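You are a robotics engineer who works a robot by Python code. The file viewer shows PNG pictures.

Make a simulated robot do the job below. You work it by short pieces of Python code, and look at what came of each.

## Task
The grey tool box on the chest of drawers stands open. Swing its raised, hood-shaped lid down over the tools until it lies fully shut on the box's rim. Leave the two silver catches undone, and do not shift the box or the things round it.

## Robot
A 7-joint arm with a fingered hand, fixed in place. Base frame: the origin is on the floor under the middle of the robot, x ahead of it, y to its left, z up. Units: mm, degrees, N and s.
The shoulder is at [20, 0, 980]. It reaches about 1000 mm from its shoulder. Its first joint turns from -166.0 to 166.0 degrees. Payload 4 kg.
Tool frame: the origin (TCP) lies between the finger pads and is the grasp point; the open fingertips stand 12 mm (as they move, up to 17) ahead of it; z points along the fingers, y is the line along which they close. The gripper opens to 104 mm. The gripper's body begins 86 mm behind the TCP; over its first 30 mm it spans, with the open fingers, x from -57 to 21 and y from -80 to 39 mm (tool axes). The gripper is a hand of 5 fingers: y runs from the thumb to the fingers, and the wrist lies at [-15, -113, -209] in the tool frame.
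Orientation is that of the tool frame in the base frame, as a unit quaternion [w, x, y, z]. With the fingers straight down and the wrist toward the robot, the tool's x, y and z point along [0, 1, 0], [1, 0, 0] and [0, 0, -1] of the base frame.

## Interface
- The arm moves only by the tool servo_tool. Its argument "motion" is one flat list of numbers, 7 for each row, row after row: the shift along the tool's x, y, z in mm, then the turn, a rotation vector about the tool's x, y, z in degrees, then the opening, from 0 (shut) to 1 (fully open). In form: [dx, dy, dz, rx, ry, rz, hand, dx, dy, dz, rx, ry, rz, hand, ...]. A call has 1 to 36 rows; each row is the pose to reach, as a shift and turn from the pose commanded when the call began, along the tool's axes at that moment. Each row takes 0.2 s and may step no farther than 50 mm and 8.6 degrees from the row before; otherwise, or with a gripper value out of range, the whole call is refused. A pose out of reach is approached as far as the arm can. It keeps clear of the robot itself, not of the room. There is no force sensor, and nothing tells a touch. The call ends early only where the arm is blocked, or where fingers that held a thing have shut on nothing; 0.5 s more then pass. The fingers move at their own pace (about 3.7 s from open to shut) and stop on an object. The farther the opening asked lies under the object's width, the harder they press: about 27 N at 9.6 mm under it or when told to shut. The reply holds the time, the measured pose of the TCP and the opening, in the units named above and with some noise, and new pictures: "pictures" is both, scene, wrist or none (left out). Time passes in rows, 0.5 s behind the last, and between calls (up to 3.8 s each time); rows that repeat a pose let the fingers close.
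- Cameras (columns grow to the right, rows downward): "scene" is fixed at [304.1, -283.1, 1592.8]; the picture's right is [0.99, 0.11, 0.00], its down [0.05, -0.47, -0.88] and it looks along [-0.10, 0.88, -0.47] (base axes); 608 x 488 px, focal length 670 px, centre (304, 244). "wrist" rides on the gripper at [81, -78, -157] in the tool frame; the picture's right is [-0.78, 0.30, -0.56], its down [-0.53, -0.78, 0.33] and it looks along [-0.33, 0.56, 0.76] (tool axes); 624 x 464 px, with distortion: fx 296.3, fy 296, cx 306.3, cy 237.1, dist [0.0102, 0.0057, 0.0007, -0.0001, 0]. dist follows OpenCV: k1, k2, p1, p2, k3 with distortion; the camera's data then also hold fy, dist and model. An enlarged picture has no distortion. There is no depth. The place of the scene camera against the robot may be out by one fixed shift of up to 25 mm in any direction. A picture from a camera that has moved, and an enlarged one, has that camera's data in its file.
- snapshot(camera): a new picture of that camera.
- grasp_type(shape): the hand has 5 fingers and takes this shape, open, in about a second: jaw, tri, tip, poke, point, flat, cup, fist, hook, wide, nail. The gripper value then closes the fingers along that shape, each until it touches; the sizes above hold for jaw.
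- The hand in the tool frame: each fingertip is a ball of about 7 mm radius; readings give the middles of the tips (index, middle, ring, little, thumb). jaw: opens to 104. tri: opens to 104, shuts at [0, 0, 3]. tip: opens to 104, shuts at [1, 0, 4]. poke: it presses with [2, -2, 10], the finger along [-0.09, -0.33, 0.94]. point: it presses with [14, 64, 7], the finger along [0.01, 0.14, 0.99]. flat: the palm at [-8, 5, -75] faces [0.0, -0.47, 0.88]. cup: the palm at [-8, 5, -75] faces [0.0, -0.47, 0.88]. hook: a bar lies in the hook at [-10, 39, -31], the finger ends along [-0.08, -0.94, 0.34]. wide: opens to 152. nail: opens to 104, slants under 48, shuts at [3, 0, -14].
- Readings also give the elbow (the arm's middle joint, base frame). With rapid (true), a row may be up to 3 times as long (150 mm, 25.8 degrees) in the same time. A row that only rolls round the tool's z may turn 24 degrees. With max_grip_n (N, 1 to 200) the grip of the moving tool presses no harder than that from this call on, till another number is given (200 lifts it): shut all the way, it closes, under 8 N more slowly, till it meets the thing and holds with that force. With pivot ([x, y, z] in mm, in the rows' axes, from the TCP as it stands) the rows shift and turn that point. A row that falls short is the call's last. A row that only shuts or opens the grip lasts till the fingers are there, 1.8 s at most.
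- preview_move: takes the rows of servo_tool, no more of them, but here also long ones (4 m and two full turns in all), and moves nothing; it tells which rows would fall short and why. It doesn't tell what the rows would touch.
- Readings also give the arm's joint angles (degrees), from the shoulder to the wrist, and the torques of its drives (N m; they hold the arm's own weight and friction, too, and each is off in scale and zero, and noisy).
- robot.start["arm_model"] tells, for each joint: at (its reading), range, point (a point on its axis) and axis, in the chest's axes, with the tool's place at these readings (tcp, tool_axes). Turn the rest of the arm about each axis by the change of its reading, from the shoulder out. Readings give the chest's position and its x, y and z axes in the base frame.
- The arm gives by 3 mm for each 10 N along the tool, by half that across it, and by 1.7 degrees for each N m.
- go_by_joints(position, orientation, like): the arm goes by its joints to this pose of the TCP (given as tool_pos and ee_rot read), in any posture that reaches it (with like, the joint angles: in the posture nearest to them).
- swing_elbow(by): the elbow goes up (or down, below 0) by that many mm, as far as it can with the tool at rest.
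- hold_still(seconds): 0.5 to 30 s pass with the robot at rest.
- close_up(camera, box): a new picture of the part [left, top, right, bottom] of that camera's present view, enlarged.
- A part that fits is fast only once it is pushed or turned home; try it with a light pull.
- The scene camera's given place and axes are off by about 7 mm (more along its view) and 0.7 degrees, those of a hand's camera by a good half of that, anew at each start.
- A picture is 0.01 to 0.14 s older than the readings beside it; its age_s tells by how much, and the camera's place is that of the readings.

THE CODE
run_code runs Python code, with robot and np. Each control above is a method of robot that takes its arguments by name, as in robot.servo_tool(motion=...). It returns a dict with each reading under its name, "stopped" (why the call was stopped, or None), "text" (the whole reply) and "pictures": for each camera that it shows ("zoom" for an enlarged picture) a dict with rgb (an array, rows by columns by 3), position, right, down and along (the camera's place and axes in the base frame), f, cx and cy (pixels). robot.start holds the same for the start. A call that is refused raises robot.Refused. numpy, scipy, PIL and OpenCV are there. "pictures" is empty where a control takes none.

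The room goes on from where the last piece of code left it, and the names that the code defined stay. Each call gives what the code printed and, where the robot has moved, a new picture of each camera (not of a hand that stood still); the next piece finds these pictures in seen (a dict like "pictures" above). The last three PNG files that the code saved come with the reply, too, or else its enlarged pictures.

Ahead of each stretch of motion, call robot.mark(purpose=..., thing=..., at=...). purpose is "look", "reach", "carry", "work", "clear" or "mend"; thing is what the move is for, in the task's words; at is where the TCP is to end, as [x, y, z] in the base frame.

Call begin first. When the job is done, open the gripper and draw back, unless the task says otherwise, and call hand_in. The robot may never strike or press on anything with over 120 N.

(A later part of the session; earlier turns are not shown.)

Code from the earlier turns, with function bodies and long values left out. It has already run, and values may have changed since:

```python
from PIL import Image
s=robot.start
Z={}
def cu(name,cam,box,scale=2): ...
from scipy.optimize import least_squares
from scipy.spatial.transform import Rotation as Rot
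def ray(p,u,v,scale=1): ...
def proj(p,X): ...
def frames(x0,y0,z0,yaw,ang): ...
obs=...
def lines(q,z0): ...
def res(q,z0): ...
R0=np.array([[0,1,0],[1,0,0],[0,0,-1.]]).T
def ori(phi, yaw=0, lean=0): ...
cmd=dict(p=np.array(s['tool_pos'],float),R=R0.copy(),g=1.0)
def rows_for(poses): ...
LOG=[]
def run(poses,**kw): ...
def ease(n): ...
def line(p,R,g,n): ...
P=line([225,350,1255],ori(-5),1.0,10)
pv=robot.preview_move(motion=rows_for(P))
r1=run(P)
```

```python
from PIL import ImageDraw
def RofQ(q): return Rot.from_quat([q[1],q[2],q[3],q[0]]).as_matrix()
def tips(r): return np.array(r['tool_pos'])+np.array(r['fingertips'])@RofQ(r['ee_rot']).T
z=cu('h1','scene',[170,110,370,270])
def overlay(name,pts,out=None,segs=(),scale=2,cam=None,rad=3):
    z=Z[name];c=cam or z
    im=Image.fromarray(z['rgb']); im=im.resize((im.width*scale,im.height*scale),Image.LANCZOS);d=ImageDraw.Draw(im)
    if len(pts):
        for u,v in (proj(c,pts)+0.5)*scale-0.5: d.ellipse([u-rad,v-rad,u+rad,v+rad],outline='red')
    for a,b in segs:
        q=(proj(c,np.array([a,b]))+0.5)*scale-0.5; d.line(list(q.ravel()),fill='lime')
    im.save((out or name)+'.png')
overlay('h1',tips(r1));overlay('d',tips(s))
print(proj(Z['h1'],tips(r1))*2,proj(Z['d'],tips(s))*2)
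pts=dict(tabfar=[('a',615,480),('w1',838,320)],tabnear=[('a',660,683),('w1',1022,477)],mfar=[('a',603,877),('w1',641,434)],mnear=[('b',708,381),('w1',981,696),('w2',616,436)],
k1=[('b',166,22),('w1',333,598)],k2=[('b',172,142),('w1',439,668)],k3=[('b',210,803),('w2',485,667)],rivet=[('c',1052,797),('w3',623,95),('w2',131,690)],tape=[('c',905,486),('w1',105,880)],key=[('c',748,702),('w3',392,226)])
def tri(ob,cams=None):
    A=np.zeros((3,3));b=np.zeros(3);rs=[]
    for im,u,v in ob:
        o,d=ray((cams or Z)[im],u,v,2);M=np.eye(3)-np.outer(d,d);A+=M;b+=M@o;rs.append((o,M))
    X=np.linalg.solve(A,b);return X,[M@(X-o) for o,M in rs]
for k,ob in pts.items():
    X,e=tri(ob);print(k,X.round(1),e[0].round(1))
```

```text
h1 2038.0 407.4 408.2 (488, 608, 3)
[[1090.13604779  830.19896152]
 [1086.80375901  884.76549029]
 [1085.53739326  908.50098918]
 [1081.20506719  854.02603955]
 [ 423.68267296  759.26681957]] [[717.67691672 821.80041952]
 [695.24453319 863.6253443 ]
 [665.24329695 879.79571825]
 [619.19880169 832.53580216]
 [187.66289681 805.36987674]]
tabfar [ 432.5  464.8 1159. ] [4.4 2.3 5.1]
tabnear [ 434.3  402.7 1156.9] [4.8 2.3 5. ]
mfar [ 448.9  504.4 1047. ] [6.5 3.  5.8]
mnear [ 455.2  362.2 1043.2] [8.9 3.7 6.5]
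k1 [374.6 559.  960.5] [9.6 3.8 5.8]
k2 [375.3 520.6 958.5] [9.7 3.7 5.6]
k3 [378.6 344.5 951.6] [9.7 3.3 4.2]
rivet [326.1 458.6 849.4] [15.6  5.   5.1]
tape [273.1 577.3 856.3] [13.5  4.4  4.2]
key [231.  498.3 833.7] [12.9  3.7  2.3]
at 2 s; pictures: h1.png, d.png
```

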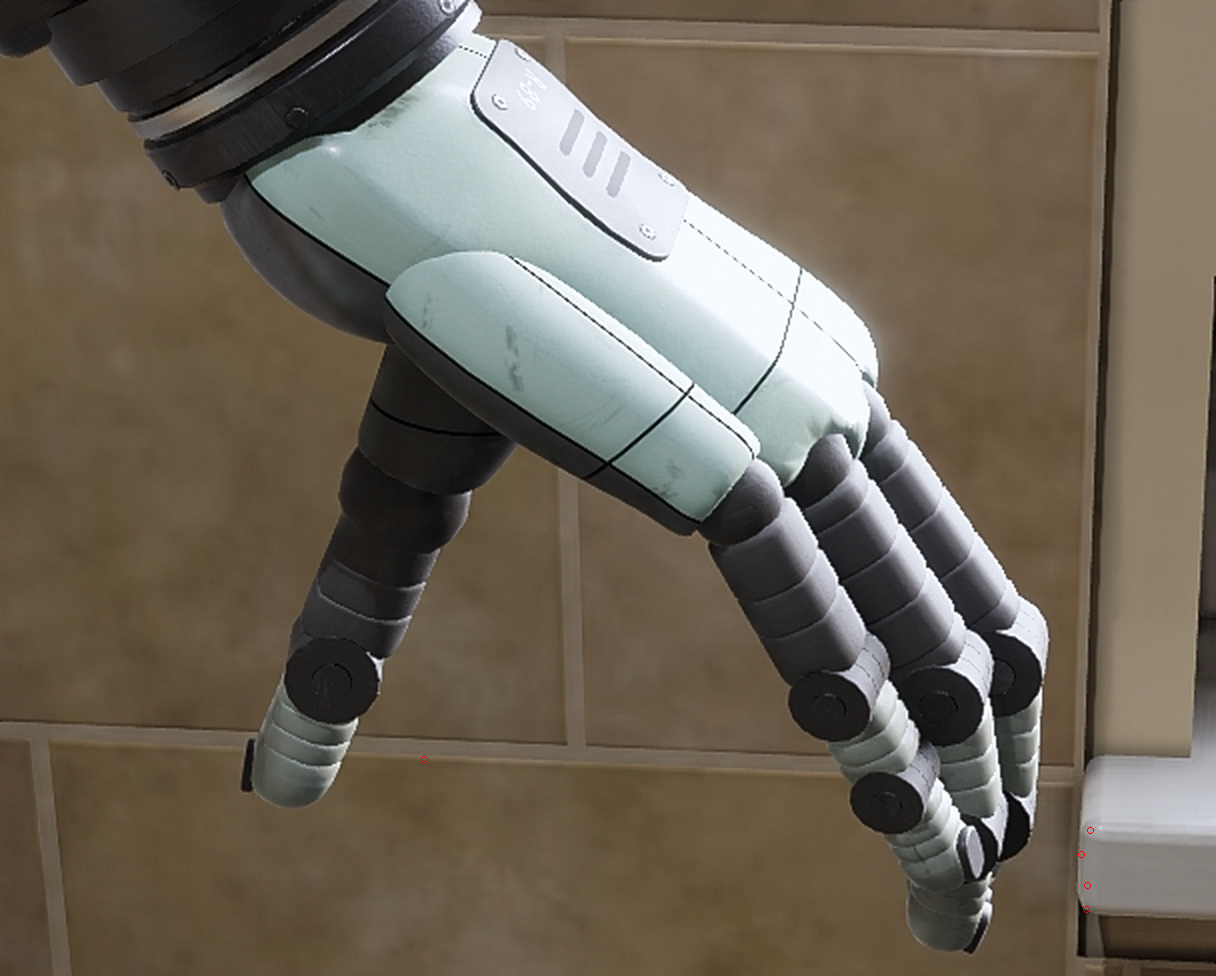

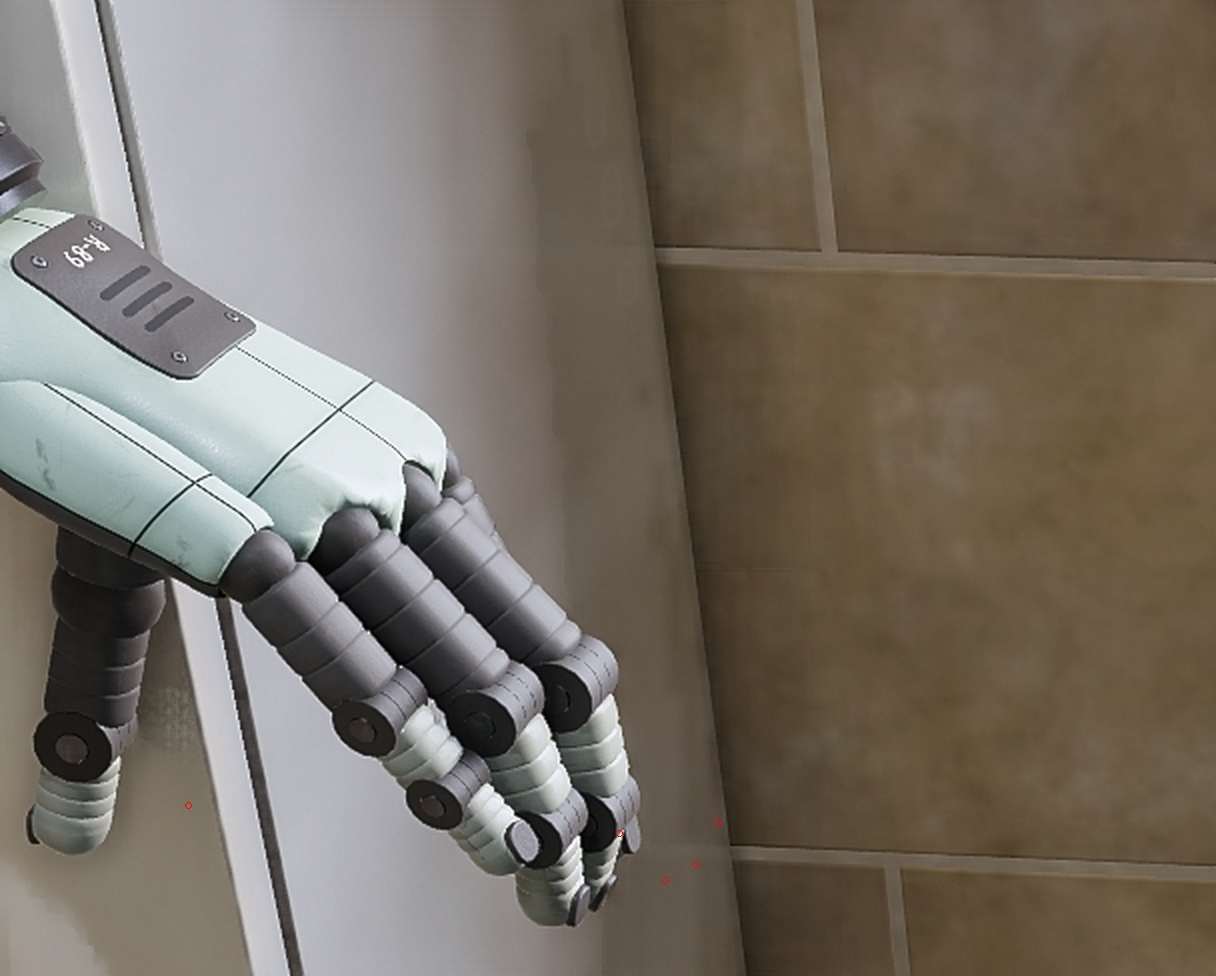

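```python
print(proj(Z['w2'],tips(r1))*2,proj(Z['w3'],tips(r1))*2)
WR={'w1':r1,'w2':r1,'w3':r1}
def corr(name,c):
    z=Z[name]
    if name in WR:
        Rt=RofQ(WR[name]['ee_rot']);dp=Rt@c[6:9];dR=Rot.from_rotvec(Rt@c[9:12],degrees=True).as_matrix()
    else:
        dp=c[:3];dR=Rot.from_rotvec(c[3:6],degrees=True).as_matrix()
    o={k:z[k] for k in ('f','cx','cy')};o['position']=z['position']+dp
    for k in ('right','down','along'):o[k]=dR@z[k]
    return o
tipobs=[('h1',r1,4,294,767),('h1',r1,2,946,913),('h1',r1,3,940,857),('d',s,4,73,820),('d',s,2,548,895),('d',s,3,503,846)]
obs2=obs+[('hinge','w1',333,598),('hinge','w1',439,668),('hinge','w2',485,667),('hinge','w2',557,716),
('lfree','w1',417,2),('lfree','w1',1246,700),('lfree','w2',965,520),('lfar','w1',209,5),('lfar','w1',156,400),
('bfront','w3',190,289),('bfront','w3',690,521),('bfront','w3',900,617),('bnear','w3',1140,250),('bnear','w3',985,600),('bfar','w1',100,513),('bfar','w1',5,600)]
vert=[[('d',624,5),('d',746,970)],[('h1',1105,5),('h1',1075,970)],[('d',103,5),('d',293,970)]]
def lines2(q):
    x0,y0,z0,yaw,W,L,ang,H=q
    O,U,V,Wv,R,N=frames(x0,y0,z0,yaw,ang)
    d=lines([x0,y0,yaw,W,L,ang,H],z0);d['bnear']=(O+L*U,V);return d
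def resB(x):
    c=x[:12];C={k:corr(k,c) for k in Z};r=[]
    r+=list(c[:3]/15)+list(c[3:6]/0.5)+list(c[6:9]/2.5)+list(c[9:12]/0.3)
    for im,rr,i,u,v in tipobs:
        o,d=ray(C[im],u,v,2);X=tips(rr)[i];r+=list(np.cross(X-o,d)/1.0)
    for k,ob in pts.items():
        X,e=tri(ob,C);r+=list(np.concatenate(e)/0.7)
    Ls=lines2(x[12:])
    for n,im,u,v in obs2:
        o,d=ray(C[im],u,v,2);P_,D=Ls[n];nn=np.cross(d,D);nn/=np.linalg.norm(nn);r.append((P_-o)@nn/0.8)
    for a,b in vert:
        nn=np.cross(ray(C[a[0]],a[1],a[2],2)[1],ray(C[b[0]],b[1],b[2],2)[1]);r.append(np.degrees(nn[2]/np.linalg.norm(nn))/0.2)
    return np.array(r)
f=least_squares(resB,np.r_[np.zeros(12),370,620,950,1,205,390,105,50])
print(f.x[:12].round(2),f.x[12:].round(1));print(f.fun.round(1))
print(np.sqrt(np.diag(np.linalg.inv(f.jac.T@f.jac))).round(1))
C={k:corr(k,f.x[:12]) for k in Z}
O,U,V,Wv,Rl,Nl=frames(*f.x[12:16],f.x[18])
for k,ob in pts.items():
    X,e=tri(ob,C);print(k,X.round(1),e[0].round(1),np.round([(X-O)@U,(X-O)@Rl,(X-O)@Nl],1))
overlay('w2',tips(r1),cam=C['w2']);overlay('w3',tips(r1),cam=C['w3'])
```

```text
[[ 778.74480189  639.04880689]
 [ 840.66826732  688.90799391]
 [ 923.84286922  728.03902401]
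 [1047.12903653  748.00077989]
 [ 581.22012161 1330.05573416]] [[1270.9420856    41.99084924]
 [1333.10629473   92.04387692]
 [1416.60425968  131.32703915]
 [1540.36973427  151.36640158]
 [1072.64947637  735.68424698]]
[13.8   0.7  -1.05  0.17  0.05 -0.9   1.09  0.7  -4.48  0.43 -0.   -0.35] [3.933e+02 6.400e+02 9.422e+02 1.000e-01 2.094e+02 3.991e+02 1.056e+02
 5.200e+01]
[ 0.9  0.  -0.1  0.3  0.1 -1.8  0.4  0.3 -1.8  1.4 -0.  -1.2  0.3 -0.3
 -0.7 -0.2  0.3  0.6  0.1  0.2  0.3  0.2 -0.1 -0.3 -0.7 -0.   0.5 -0.3
 -0.2 -0.2 -0.1 -0.1 -0.2  0.1  0.1  0.2  0.   0.   0.  -0.  -0.  -0.
  0.1  0.   0.1 -0.1 -0.  -0.1 -0.  -0.  -0.   0.2 -0.4  0.3 -0.2  0.4
 -0.3  0.2  0.1  0.1 -0.2 -0.1 -0.1  0.3  0.1  0.2 -0.3 -0.1 -0.2  0.7
  0.2  0.3 -0.7 -0.2 -0.3  0.3  0.1  0.1 -0.   0.9  0.  -0.3 -0.9 -0.1
  0.9  0.3  0.3 -0.9 -0.3 -0.3 -0.6 -0.2 -0.1  0.6  0.2  0.1  0.2 -0.4
  0.4  1.1 -0.4 -0.6 -0.9 -0.6  0.6  0.4  0.2  0.3  1.2 -0.7 -0.8 -1.2
  1.3  1.5  1.5  0.7  0.8  0.7  0.6  0.7 -0.1 -0.9 -1.1 -1.   0.6  0.1
 -0.3 -0.7 -0.4 -0.   0.6 -0.5  1.5 -0.1 -0.8  0.3]
[2.6 2.5 2.  0.1 0.1 0.2 2.4 1.7 1.3 0.2 0.2 0.2 2.  4.1 3.2 0.2 1.3 2.5
 0.2 0.6]
tabfar [ 455.1  472.7 1148.7] [-0.1 -0.  -0.1] [167.3 215.5   3.7]
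tabnear [ 454.9  406.6 1148.7] [0. 0. 0.] [233.4 215.4   3.4]
mfar [ 470.8  515.3 1032.7] [0.1 0.  0.1] [124.8 108.   50.1]
mnear [ 471.2  364.3 1032.4] [-0. -0. -0.] [275.7 107.8  50.4]
k1 [393.  572.8 943.9] [0.1 0.1 0.1] [67.1  1.6 -0.8]
k2 [392.9 531.8 943.7] [0.2 0.1 0.1] [108.2   1.4  -0.9]
k3 [393.2 347.7 943.3] [0.5 0.2 0.2] [292.2   1.   -0.8]
rivet [335.7 464.5 837.3] [0.2 0.1 0.1] [ 175.4 -116.6  -27.5]
tape [286.5 589.4 842.7] [0.6 0.2 0.2] [  50.4 -124.6  -76.2]
key [242.5 505.7 825.8] [-0.4 -0.1 -0.1] [ 134.1 -152.7 -114.1]
at 2 s; pictures: w2.png, w3.png
```

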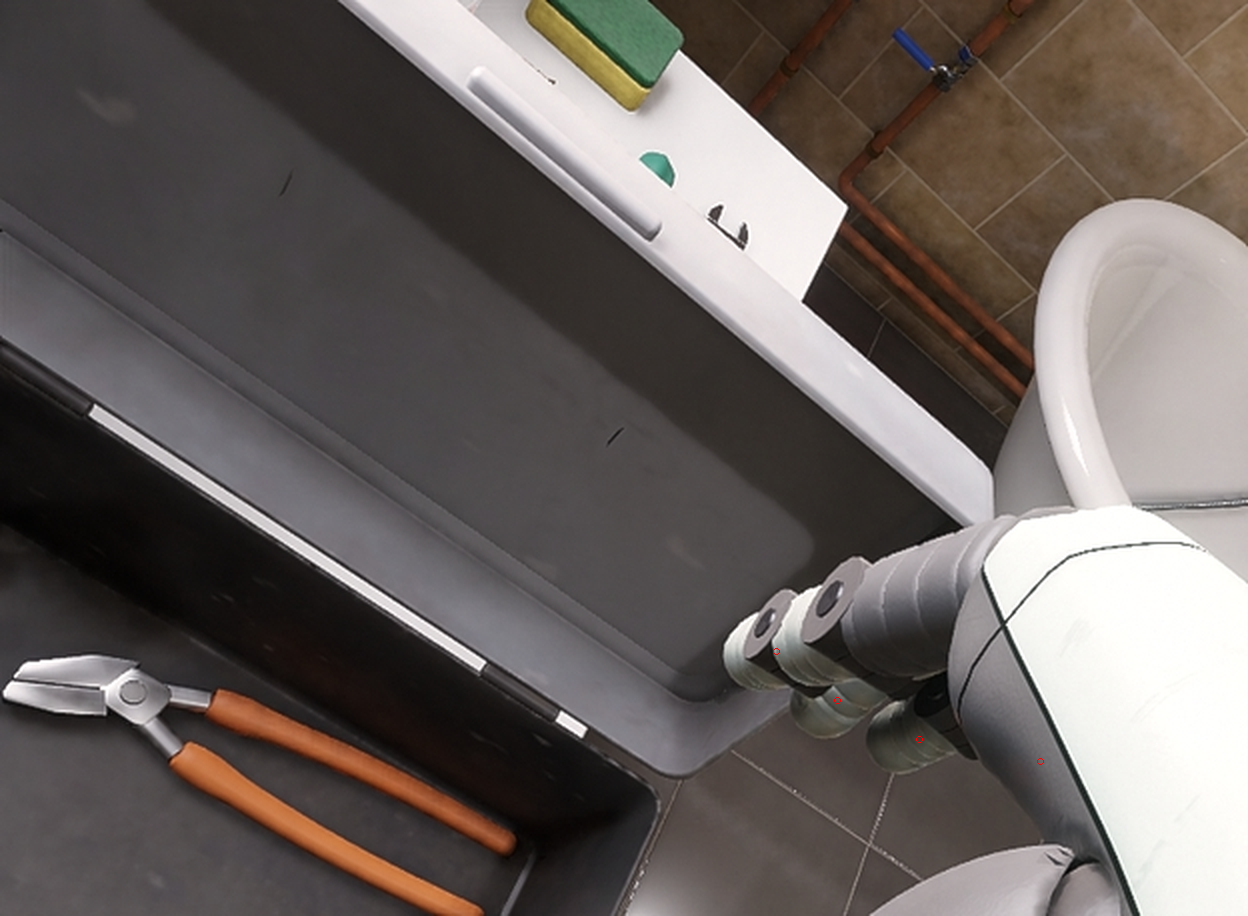

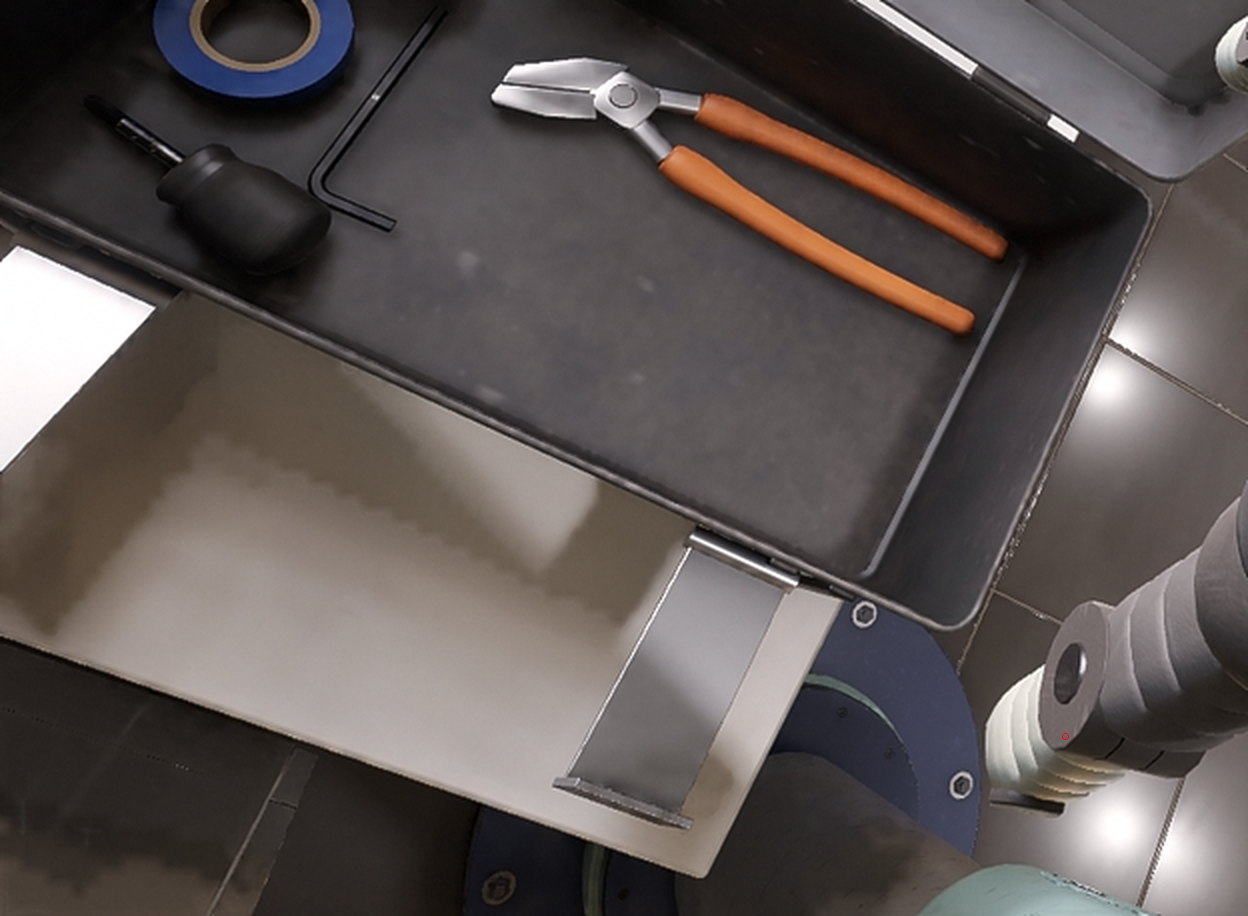

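```python
tipobs+= [('w2',r1,0,760,652),('w2',r1,1,826,701),('w2',r1,2,903,737),('w3',r1,4,1045,744)]
f=least_squares(resB,f.x)
print(f.x[:12].round(2),np.round(f.x[12:],1).tolist(),np.abs(f.fun).max(),f.cost)
print(np.sqrt(np.diag(np.linalg.inv(f.jac.T@f.jac))).round(1))
C={k:corr(k,f.x[:12]) for k in Z}
O,U,V,Wv,Rl,Nl=frames(*f.x[12:16],f.x[18])
for k,ob in pts.items():
    X,e=tri(ob,C);print(k,X.round(1),e[0].round(1),np.round([(X-O)@U,(X-O)@Rl,(X-O)@Nl],1))
for k,ob in dict(catchpiv=[('c',438,852),('w3',692,538)],hooktop=[('c',132,740),('w3',556,782)]).items():
    X,e=tri(ob,C);print(k,X.round(1),e[0].round(1))
def hit(im,u,v,ax,val):
    o,d=ray(C[im],u,v,2);return (o+d*(val-o[ax])/d[ax]).round(1)
print('catch near end',hit('w3',797,583,2,932))
print('chest corner',hit('w3',707,877,2,820),hit('w3',3,635,2,820),'back edge',hit('e',760,341,2,820),hit('c',540,297,2,820))
yw=hit('c',540,297,2,820)[1]
for dy in (0,15,30):
    p_=hit('d',690,500,1,yw+dy);print('cupboard',p_,hit('d',175,590,0,p_[0]))
# hand joints in tool frame (thumb in plane x=0 ; ring x=-28)
def intool(im,r,u,v,x):
    o,d=ray(C[im],u,v,2);Rt=RofQ(r['ee_rot']);o=Rt.T@(o-np.array(r['tool_pos']));d=Rt.T@d
    return (o+d*(x-o[0])/d[0]).round(1)
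print('thumb tip',intool('h1',r1,294,767,0),'IP',intool('h1',r1,331,680,-10),'MCP',intool('h1',r1,404,490,0),'ring PIP',intool('h1',r1,943,705,-35),'ring MCP',intool('h1',r1,825,470,-27))
print('little DIP',intool('h1',r1,886,802,-50),'PIP',intool('h1',r1,828,706,-52),'MCP',intool('h1',r1,742,505,-45))
```

```text
[13.46  0.29 -0.6   0.15  0.02 -0.93 -0.99  2.11 -5.35  0.48 -0.08 -0.28] [393.5, 635.9, 944.9, 0.1, 208.6, 397.3, 105.6, 51.9] 2.1381947454146664 23.754269937559755
[2.4 2.4 2.  0.1 0.1 0.2 1.  0.9 0.9 0.1 0.2 0.2 1.9 2.1 2.  0.2 1.1 2.
 0.2 0.6]
tabfar [ 454.9  469.7 1150.5] [-0.1 -0.  -0.1] [166.2 214.5   3.7]
tabnear [ 454.8  403.9 1150.5] [0. 0. 0.] [232.  214.5   3.5]
mfar [ 470.6  511.9 1034.9] [0. 0. 0.] [124.1 107.5  50. ]
mnear [ 471.   361.6 1034.6] [0. 0. 0.] [274.4 107.2  50.3]
k1 [393.2 569.1 946.6] [0.1 0.  0.1] [66.8  1.5 -0.8]
k2 [393.  528.3 946.4] [0.2 0.1 0.1] [107.7   1.3  -0.9]
k3 [393.2 345.  945.8] [0.5 0.2 0.2] [290.9   0.8  -0.7]
rivet [336.  461.2 840.3] [0.2 0.1 0.1] [ 174.7 -116.2  -27.3]
tape [287.1 585.7 845.7] [0.6 0.2 0.2] [  50.2 -124.1  -75.8]
key [243.3 502.3 828.8] [-0.4 -0.1 -0.1] [ 133.4 -152.2 -113.6]
catchpiv [180.2 345.9 923.3] [ 0.5  0.1 -0. ]
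hooktop [101.7 349.2 951. ] [-0.7 -0.1  0.1]
catch near end [181.3 305.1 932. ]
chest corner [ 70.7 252.1 820. ] [ 68.8 517.2 820. ] back edge [623.8 704.9 820. ] [150. 704. 820.]
cupboard [ -46.2  704.  1204. ] [ -46.2  380.  1306.1]
cupboard [ -51.7  719.  1198.1] [ -51.7  390.  1301.8]
cupboard [ -57.3  734.  1192.2] [ -57.3  400.2 1297.4]
thumb tip [  0.  -59.5   1.9] IP [-10.  -51.6 -21.3] MCP [  0.  -41.9 -54. ] ring PIP [-35.   54.  -42.8] ring MCP [-27.   30.7 -78.3]
little DIP [-50.   46.8 -31.6] PIP [-52.   36.  -48.7] MCP [-45.   19.1 -78.6]
at 2 s; pictures: none, as the robot has not moved
```

```python
HX,HZ,W,H,TH0=393.5,944.5,208.6,52.5,105.6
Y0,Y1=238.6,636
def Ry(t): return Rot.from_euler('y',t,degrees=True).as_matrix()
TO=np.array(s['fingertips']);TS=np.array([[6,7,4],[-11,7,4],[-27,8,0],[-42,10,-12],[0,-8,3.]])
def tipsg(g):
    T=TS+(TO-TS)*g;T[:,2]+=4*4*g*(1-g);return T
def lidpose(th,phr,rT,gap,T,yaw=25,yT=381):
    Rr=ori(phr,yaw);t=T@Rr.T
    p=np.array([-rT-t[4,0],yT-t[4,1],H+gap+7-t[:4,2].min()])
    return np.array([HX,0,HZ])+Ry(th)@p,Ry(th)@Rr
def tolid(X,th):
    q=(np.atleast_2d(X)-np.array([HX,0,HZ]))@Ry(th);return np.c_[-q[:,0],q[:,1],q[:,2]]
G=0.75;T=tipsg(G)
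keys=[(TH0,83,W-12,8),(90,70,W-9,0),(75,60,W-6,0),(55,57,W-5,0),(30,56,W-5,0),(8,55,W-5,0),(0,52,W+12,0)]
KP=[]
for k in keys:
    p,R=lidpose(*k,T);KP.append((p,R,G))
    print(k,p.round(0),'wrist',(p+R@[-15,-113,-209]).round(0),'cam',(p+R@[81,-78,-157]).round(0));print(tolid(p+T@R.T,k[0]).round(0).tolist())
pg,Rg,_=KP[0]
def bez(Ps,t):
    Ps=[np.array(p,float) for p in Ps]
    while len(Ps)>1: Ps=[a+(b-a)*t for a,b in zip(Ps[:-1],Ps[1:])]
    return Ps[0]
rdir=Ry(TH0)@[-1,0,0]
rv=Rot.from_matrix(cmd['R'].T@Rg).as_rotvec()
A=[]
for t in ease(16):
    u=min(1,t/0.85)
    A.append((bez([cmd['p'],[380,355,1255],pg+105*rdir+[0,-15,0],pg],t),cmd['R']@Rot.from_rotvec(rv*u).as_matrix(),1+(G-1)*u))
def dlid(q): return np.hypot(np.maximum(q[:,0]-W,0),np.maximum(np.maximum(-q[:,2],q[:,2]-H),0))
for p,R,g in A: print(p.round(0),(dlid(tolid(p+tipsg(g)@R.T,TH0))-7).round(0))
print(robot.preview_move(motion=rows_for(A+KP[1:]))['text'])
```

```text
(105.6, 83, 196.6, 8) [ 468.  381. 1127.] wrist [ 437.  274. 1338.] cam [ 462.  385. 1320.]
[[188.0, 392.0, 68.0], [180.0, 377.0, 68.0], [177.0, 360.0, 68.0], [186.0, 339.0, 69.0], [197.0, 381.0, -24.0]]
(90, 70, 199.6, 0) [ 412.  386. 1134.] wrist [ 378.  273. 1341.] cam [ 393.  386. 1326.]
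[[173.0, 401.0, 60.0], [164.0, 386.0, 60.0], [161.0, 369.0, 61.0], [170.0, 348.0, 66.0], [200.0, 381.0, -27.0]]
(75, 60, 202.6, 0) [ 368.  389. 1130.] wrist [ 321.  275. 1333.] cam [ 329.  389. 1319.]
[[163.0, 407.0, 60.0], [154.0, 392.0, 60.0], [151.0, 375.0, 62.0], [158.0, 355.0, 70.0], [203.0, 381.0, -20.0]]
(55, 57, 203.6, 0) [ 308.  390. 1110.] wrist [ 204.  277. 1292.] cam [ 215.  390. 1279.]
[[160.0, 409.0, 60.0], [152.0, 394.0, 59.0], [148.0, 377.0, 62.0], [155.0, 357.0, 71.0], [204.0, 381.0, -17.0]]
(30, 56, 203.6, 0) [ 247.  391. 1059.] wrist [  79.  277. 1183.] cam [  93.  391. 1175.]
[[159.0, 409.0, 60.0], [150.0, 394.0, 59.0], [147.0, 377.0, 62.0], [154.0, 357.0, 71.0], [204.0, 381.0, -16.0]]
(8, 55, 203.6, 0) [216. 391. 996.] wrist [  14.  278. 1052.] cam [  30.  391. 1048.]
[[157.0, 410.0, 60.0], [149.0, 395.0, 60.0], [145.0, 378.0, 62.0], [152.0, 358.0, 71.0], [204.0, 381.0, -15.0]]
(0, 52, 220.6, 0) [195. 392. 972.] wrist [ -11.  279. 1012.] cam [   5.  393. 1008.]
[[171.0, 411.0, 60.0], [163.0, 397.0, 60.0], [159.0, 379.0, 63.0], [165.0, 360.0, 72.0], [221.0, 381.0, -12.0]]
[ 229.  350. 1255.] [184. 183. 185. 197. 295.]
[ 243.  351. 1255.] [173. 172. 174. 186. 283.]
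[ 263.  351. 1254.] [156. 155. 157. 169. 263.]
[ 290.  353. 1253.] [135. 133. 135. 147. 238.]
[ 321.  354. 1251.] [112. 109. 111. 124. 209.]
[ 354.  356. 1246.] [ 90.  86.  88. 101. 178.]
[ 387.  359. 1239.] [ 72.  68.  69.  83. 148.]
[ 415.  362. 1229.] [ 62.  56.  56.  69. 120.]
[ 439.  365. 1216.] [54. 47. 47. 59. 95.]
[ 456.  369. 1201.] [42. 35. 34. 45. 72.]
[ 467.  372. 1184.] [28. 20. 18. 28. 52.]
[ 472.  375. 1167.] [13.  6.  4. 12. 35.]
[ 473.  378. 1151.] [ 6.  6.  6.  7. 23.]
[ 471.  380. 1139.] [ 7.  8.  8.  9. 18.]
[ 469.  381. 1130.] [ 8.  8.  9. 10. 18.]
[ 468.  381. 1127.] [ 8.  8.  9. 10. 17.]
every row is in reach
fingertips at the last pose, as now bent (base frame): [[227.0, 412.0, 1017.0], [235.0, 397.0, 1017.0], [239.0, 380.0, 1019.0], [231.0, 360.0, 1029.0], [163.0, 376.0, 925.0]]
at 2 s; pictures: scene, wrist
```

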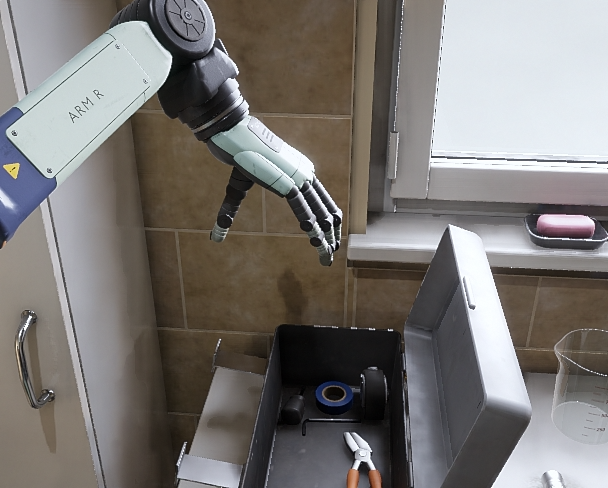

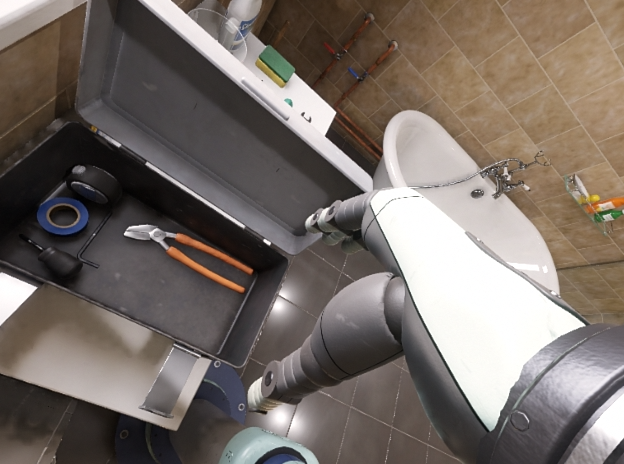

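```python
pg,Rg=lidpose(TH0,83,W-11,13,T)
ndir=Ry(TH0)@[0,0,1]
rv=Rot.from_matrix(cmd['R'].T@Rg).as_rotvec()
A=[]
for t in ease(16):
    u=min(1,t/0.9)
    A.append((bez([cmd['p'],[385,355,1255],pg+110*rdir+14*ndir+[0,-12,0],pg],t),cmd['R']@Rot.from_rotvec(rv*u).as_matrix(),1+(G-1)*u))
print(np.min([dlid(tolid(p+tipsg(g)@R.T,TH0))-7 for p,R,g in A],axis=0).round(0))
robot.mark(purpose='reach',thing='raised lid of the grey tool box',at=[float(v) for v in pg])
r2=run(A)
print(tolid(tips(r2),TH0).round(1))
cu('h2','scene',[400,230,600,390]);C['h2']=corr('h2',f.x[:12]);overlay('h2',tips(r2),cam=C['h2'])
```

```text
[13. 13. 14. 15. 12.]
time: 6.1
tool_pos: [473.7, 379.2, 1127.0]
ee_rot: [-0.289, 0.688, 0.666, 0.017]
width: 76.6
shape: jaw
fingertips: [[6.3, 46.1, 3.5], [-10.4, 45.7, 4.4], [-27.1, 47.8, -0.4], [-41.6, 43.9, -12.9], [0.6, -46.9, 3.3]]
joint angles: [-0.8, 24.1, 47.6, 71.4, -13.2, 64.9, 54.2]
joint torques: [-0.22, -14.17, 2.27, -8.58, -0.05, -0.67, -0.02]
elbow: [173.3, 2.5, 1328.3]
joints allow a turn about the tool's z of: [60.0, -160.0]
chest position: [0.3, -0.7, 980.3]
chest axes: [[1.0, 0.0, 0.0], [0.0, 1.0, 0.0], [0.0, 0.0, 1.0]]
stopped None cmd [ 473.5  381.5 1127. ]
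[[191.7 388.8  73.5]
 [183.9 374.1  73. ]
 [180.9 357.   75.7]
 [186.4 338.4  73.4]
 [199.9 378.6 -18.8]]
h2 2038.0 -291.8 43.4 (488, 608, 3)
at 6 s; pictures: scene, wrist, h2.png
```

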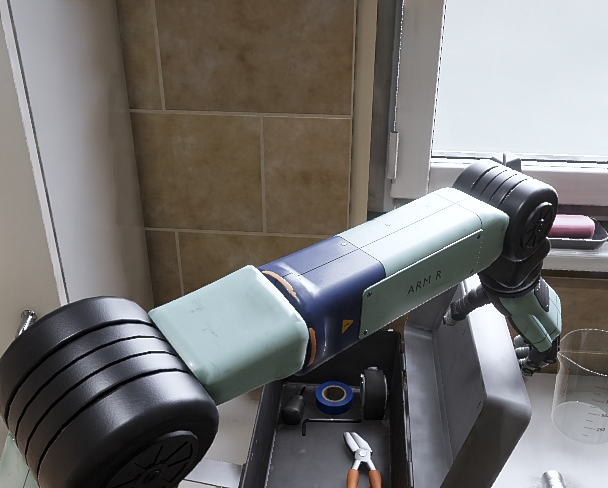

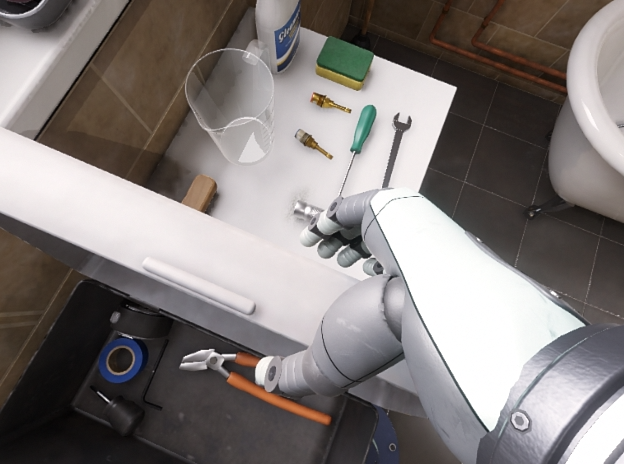

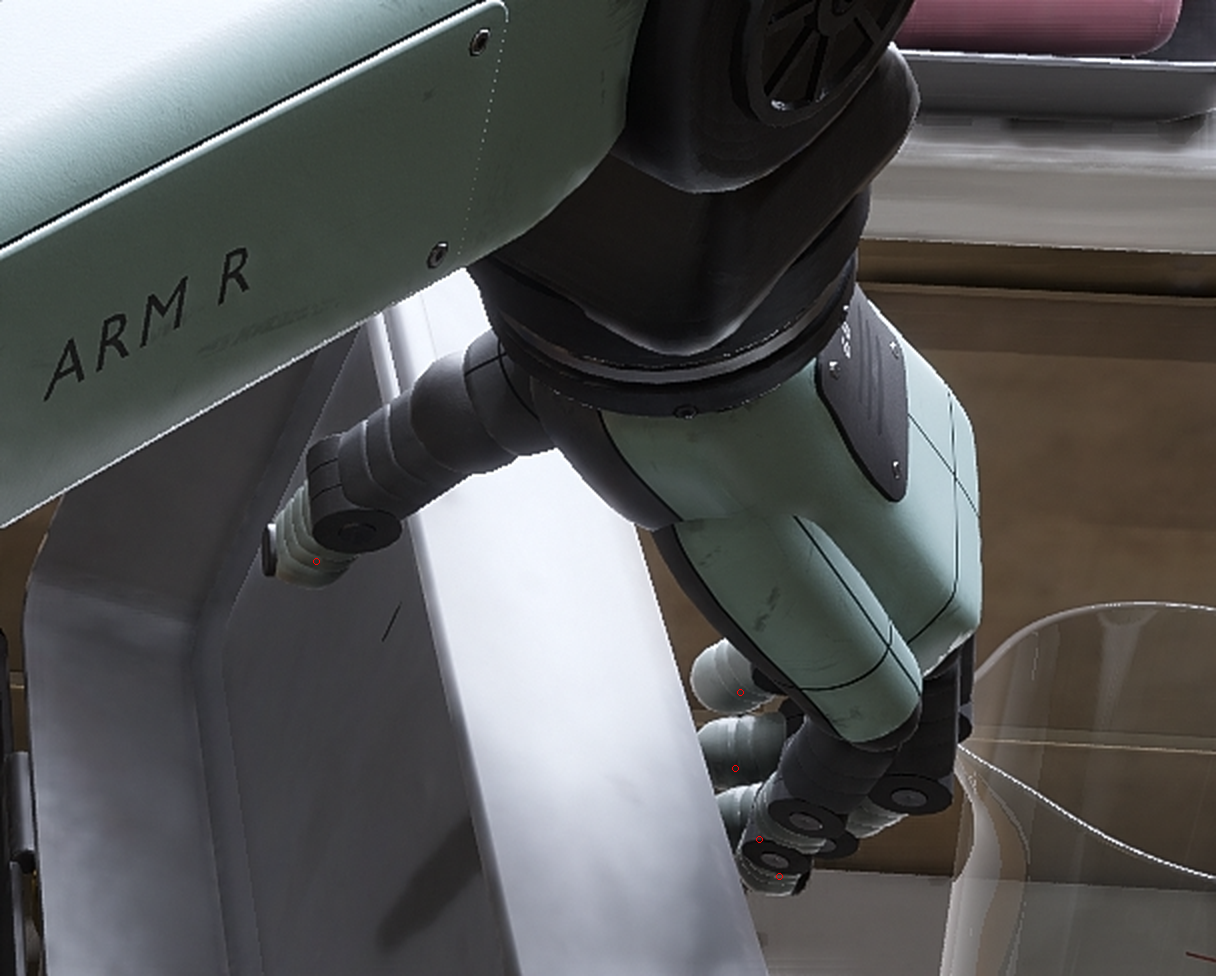

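```python
S2=dict(seen)
def boxsegs(th):
    def L(r,y,n): return np.array([HX,0,HZ])+Ry(th)@[-r,y,n]
    sg=[(L(W,Y0,0),L(W,Y1,0)),(L(W-3,Y0,H-3),L(W-3,Y1,H-3)),(L(0,Y0,0),L(W,Y0,0)),(L(0,Y1,0),L(W,Y1,0)),(L(0,Y0,H),L(W,Y0,H)),(L(0,Y1,H),L(W,Y1,H))]
    B=lambda r,y:np.array([HX-r,y,HZ])
    return sg+[(B(W,Y0),B(W,Y1)),(B(0,Y1),B(W,Y1)),(B(0,Y0),B(W,Y0))]
def look(name,cam,box,r,th=None,mark=True):
    cu(name,cam,box)
    if cam=='wrist':WR[name]=r
    C[name]=corr(name,f.x[:12])
    if mark: overlay(name,tips(r),cam=C[name],segs=boxsegs(th) if th is not None else ())
look('w4','wrist',[60,170,420,440],r2,TH0)
print('IP',intool('h2',r2,357+10,531+13,-10),'tip',intool('h2',r2,317,561,0))
print(proj(C['w4'],np.array([[454.9,469.7,1150.5],[454.8,403.9,1150.5],[336,461.2,840.3],[287.1,585.7,845.7]]))*2)
```

```text
w4 505.8 423.1 114.4 (458, 624, 3)
IP [-10.  -50.  -22.8] tip [  0.  -47.2   2.3]
[[287.51807653 313.8227907 ]
 [639.18548488 471.14120506]
 [524.55913216 646.16258256]
 [213.82491141 640.47412216]]
at 6 s; pictures: w4.png
```

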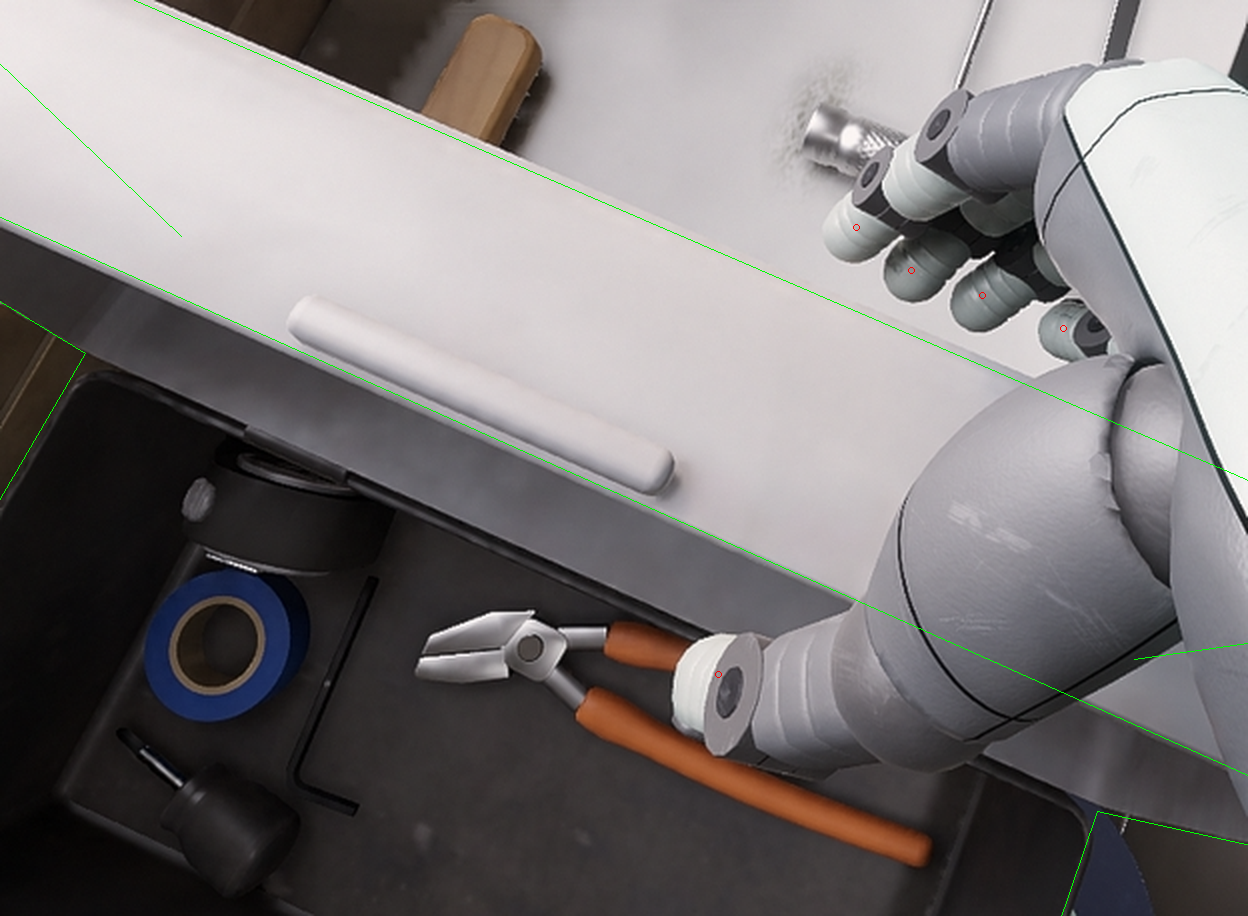

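```python
from scipy.interpolate import PchipInterpolator as PC
T=np.array(r2['fingertips'])
ths=[5,30,50,70,88,109.8]
f_ph=PC(ths,[55,55.5,56,58,69,87.2]);f_r=PC(ths,[W-5,W-6,W-7,W-7,W-8,W-8]);f_yaw=PC(ths,[29,28,26,25,25,25])
def swing(th): return lidpose(th,float(f_ph(th)),float(f_r(th)),0,T,float(f_yaw(th)),382)
p_s,R_s=swing(109.8);dp=cmd['p']-p_s;dr=Rot.from_matrix(R_s.T@cmd['R']).as_rotvec()
print(dp,np.degrees(dr))
B=[]
for t in ease(20):
    th=109.8+(45-109.8)*t;p,R=swing(th);w=max(0,1-t/0.3)
    B.append((p+dp*w,R@Rot.from_rotvec(dr*w).as_matrix(),G))
    q=tolid(B[-1][0]+T@B[-1][1].T,min(th,TH0));print(round(th,1),B[-1][0].round(0),q[1].round(0),q[4].round(0))
assert np.linalg.norm(dp)<6
robot.mark(purpose='work',thing='lid of the grey tool box',at=[float(v) for v in B[-1][0]])
r3=run(B)
look('w5','wrist',[60,130,440,440],r3,45)
look('h3','scene',[190,230,490,470],r3,45)
```

```text
[-2.30110615  0.43516663 -1.75323146] [ 0.39317146 -0.15158717 -1.76818783]
109.4 [ 472.  382. 1127.] [184. 376.  71.] [200. 381. -20.]
108.2 [ 468.  382. 1128.] [184. 377.  67.] [199. 381. -25.]
106.3 [ 461.  383. 1130.] [184. 378.  60.] [199. 381. -32.]
103.6 [ 453.  383. 1131.] [181. 380.  58.] [199. 381. -33.]
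100.3 [ 443.  384. 1133.] [177. 381.  59.] [199. 381. -32.]
96.4 [ 431.  385. 1133.] [173. 383.  59.] [200. 382. -30.]
92.1 [ 418.  386. 1134.] [169. 385.  59.] [200. 382. -28.]
87.4 [ 404.  387. 1133.] [164. 387.  60.] [201. 382. -26.]
82.5 [ 389.  389. 1131.] [160. 389.  60.] [201. 382. -24.]
77.4 [ 375.  390. 1128.] [155. 391.  59.] [201. 382. -21.]
72.3 [ 360.  391. 1125.] [152. 393.  59.] [202. 382. -19.]
67.4 [ 345.  391. 1121.] [151. 393.  59.] [202. 382. -18.]
62.7 [ 332.  391. 1116.] [150. 394.  60.] [202. 382. -18.]
58.4 [ 319.  391. 1111.] [150. 394.  60.] [202. 382. -17.]
54.5 [ 308.  392. 1105.] [150. 395.  59.] [202. 382. -17.]
51.2 [ 299.  392. 1100.] [149. 395.  60.] [202. 382. -17.]
48.5 [ 292.  392. 1096.] [149. 395.  60.] [202. 382. -17.]
46.6 [ 287.  392. 1092.] [149. 396.  60.] [202. 382. -17.]
45.4 [ 284.  392. 1090.] [149. 396.  60.] [202. 382. -17.]
45.0 [ 283.  392. 1089.] [149. 396.  60.] [202. 382. -16.]
time: 11.1
tool_pos: [282.7, 390.2, 1090.2]
ee_rot: [-0.062, 0.582, 0.789, 0.19]
width: 79.0
shape: jaw
fingertips: [[6.3, 46.1, 3.5], [-10.4, 45.7, 4.4], [-27.1, 47.8, -0.4], [-43.8, 47.9, -14.2], [0.6, -46.9, 3.3]]
joint angles: [-13.2, -13.9, 42.8, 115.3, -24.3, 27.6, 65.7]
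joint torques: [1.18, -2.45, -1.66, -9.39, -0.57, -0.89, 0.0]
elbow: [-69.8, -19.9, 1347.1]
joints allow a turn about the tool's z of: [110.0, -20.0]
chest position: [0.3, -0.7, 980.3]
chest axes: [[1.0, 0.0, 0.0], [0.0, 1.0, 0.0], [0.0, 0.0, 1.0]]
stopped None cmd [ 283.1  392.  1089.1]
w5 440.1 393.9 159.0 (458, 624, 3)
h3 1358.6 231.0 29.2 (488, 608, 3)
at 11 s; pictures: scene, wrist, w5.png, h3.png
```

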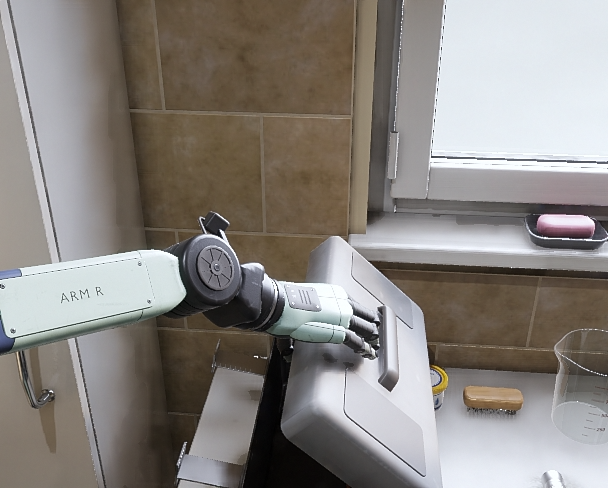

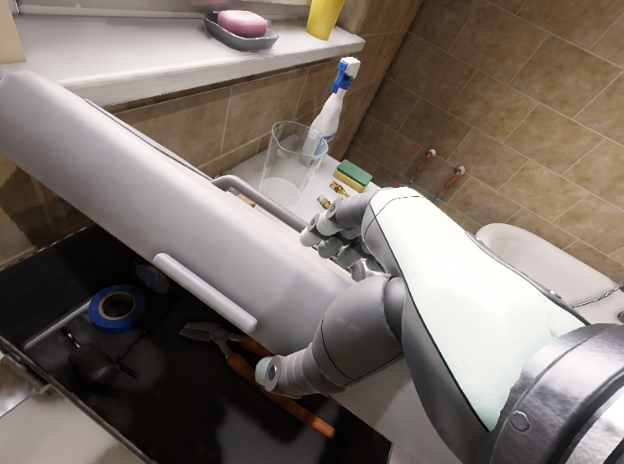

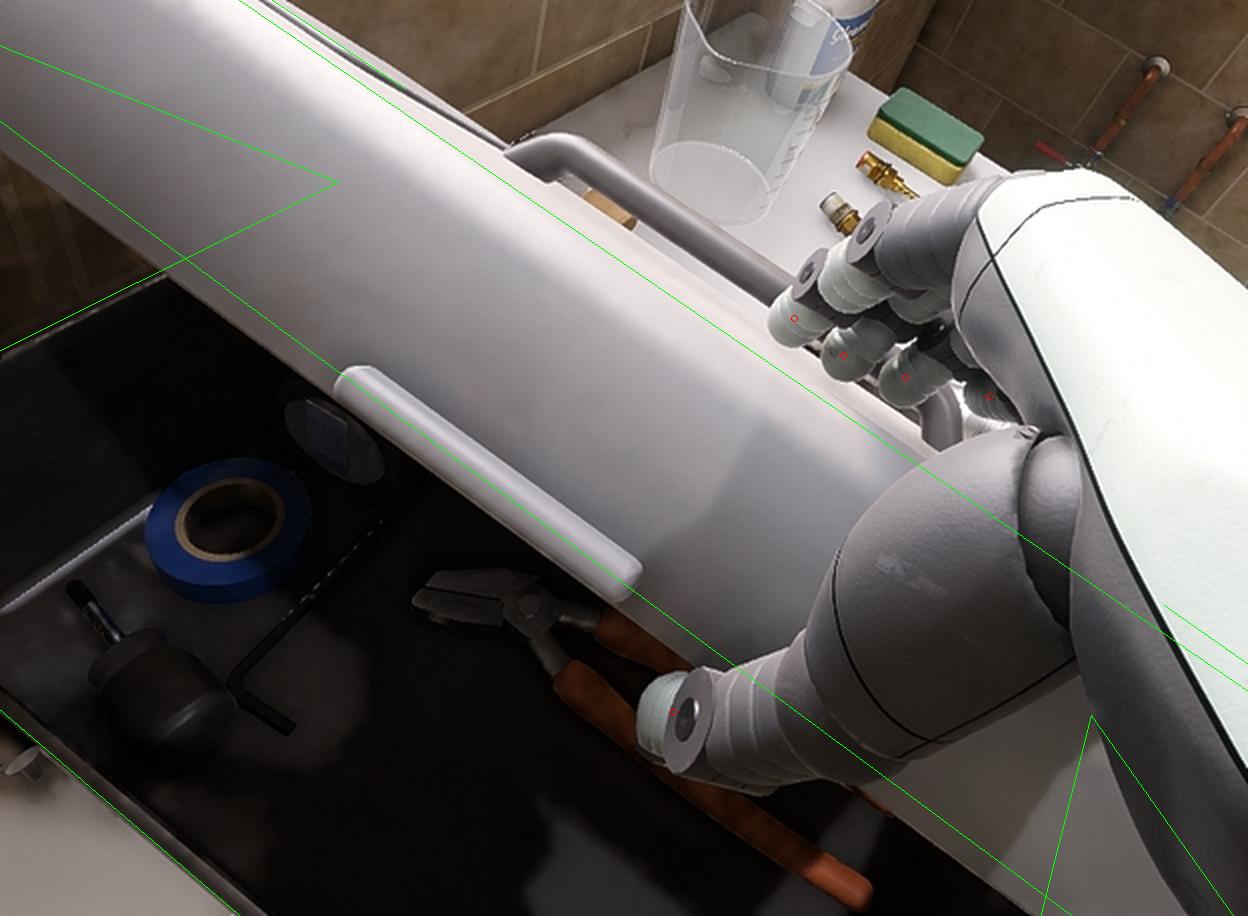

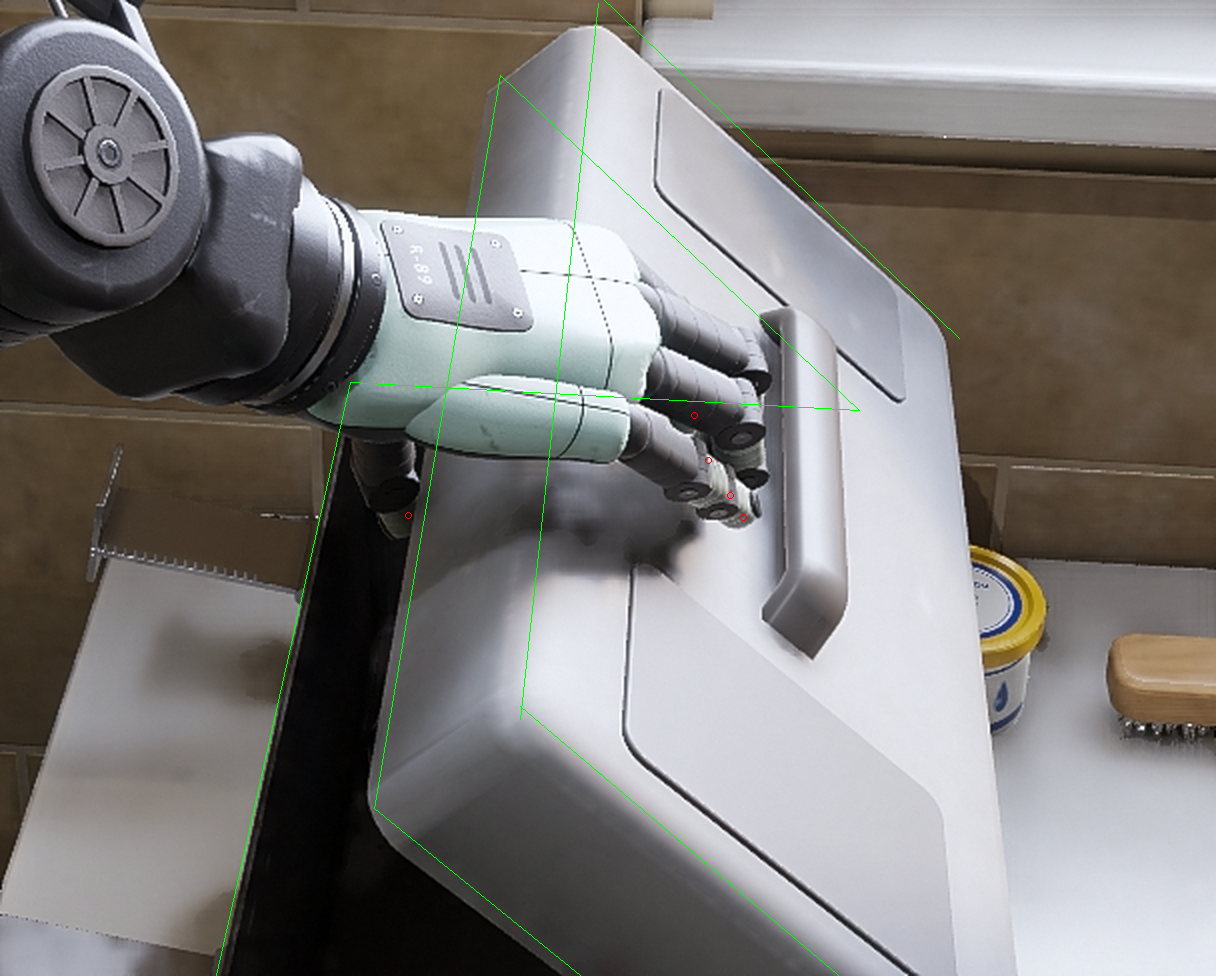

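```python
def fitang(ob,th0):
    def rs(a):
        Pp=np.array([HX,0,HZ])+Ry(a[0])@[-W,400,0];out=[]
        for im,u,v in ob:
            o,d=ray(C[im],u,v,2);nn=np.cross(d,[0,1,0]);out.append((Pp-o)@nn/np.linalg.norm(nn))
        return out
    g=least_squares(rs,[th0]);return g.x[0],g.fun.round(1)
th3,e=fitang([('w5',2,153),('w5',330,397),('w5',690,667)],45);print(th3,e)
print(tolid(tips(r3),th3).round(1))
look('w6','wrist',[220,300,340,410],r3,mark=False)
look('w7','wrist',[280,200,400,300],r3,mark=False)
look('h4','scene',[265,290,405,402],r3,mark=False)
```

```text
43.59717320867952 [ 0.1 -0.1  0. ]
[[156.8 408.7  64.7]
 [148.9 394.   63.6]
 [143.8 377.8  67.9]
 [146.2 357.8  75.8]
 [203.2 380.2 -11. ]]
w6 1242.7 422.0 -263.6 (458, 624, 3)
w7 1358.0 157.6 170.1 (458, 624, 3)
h4 2911.4 169.4 -199.0 (488, 608, 3)
at 11 s; pictures: w6.png, w7.png, h4.png
```

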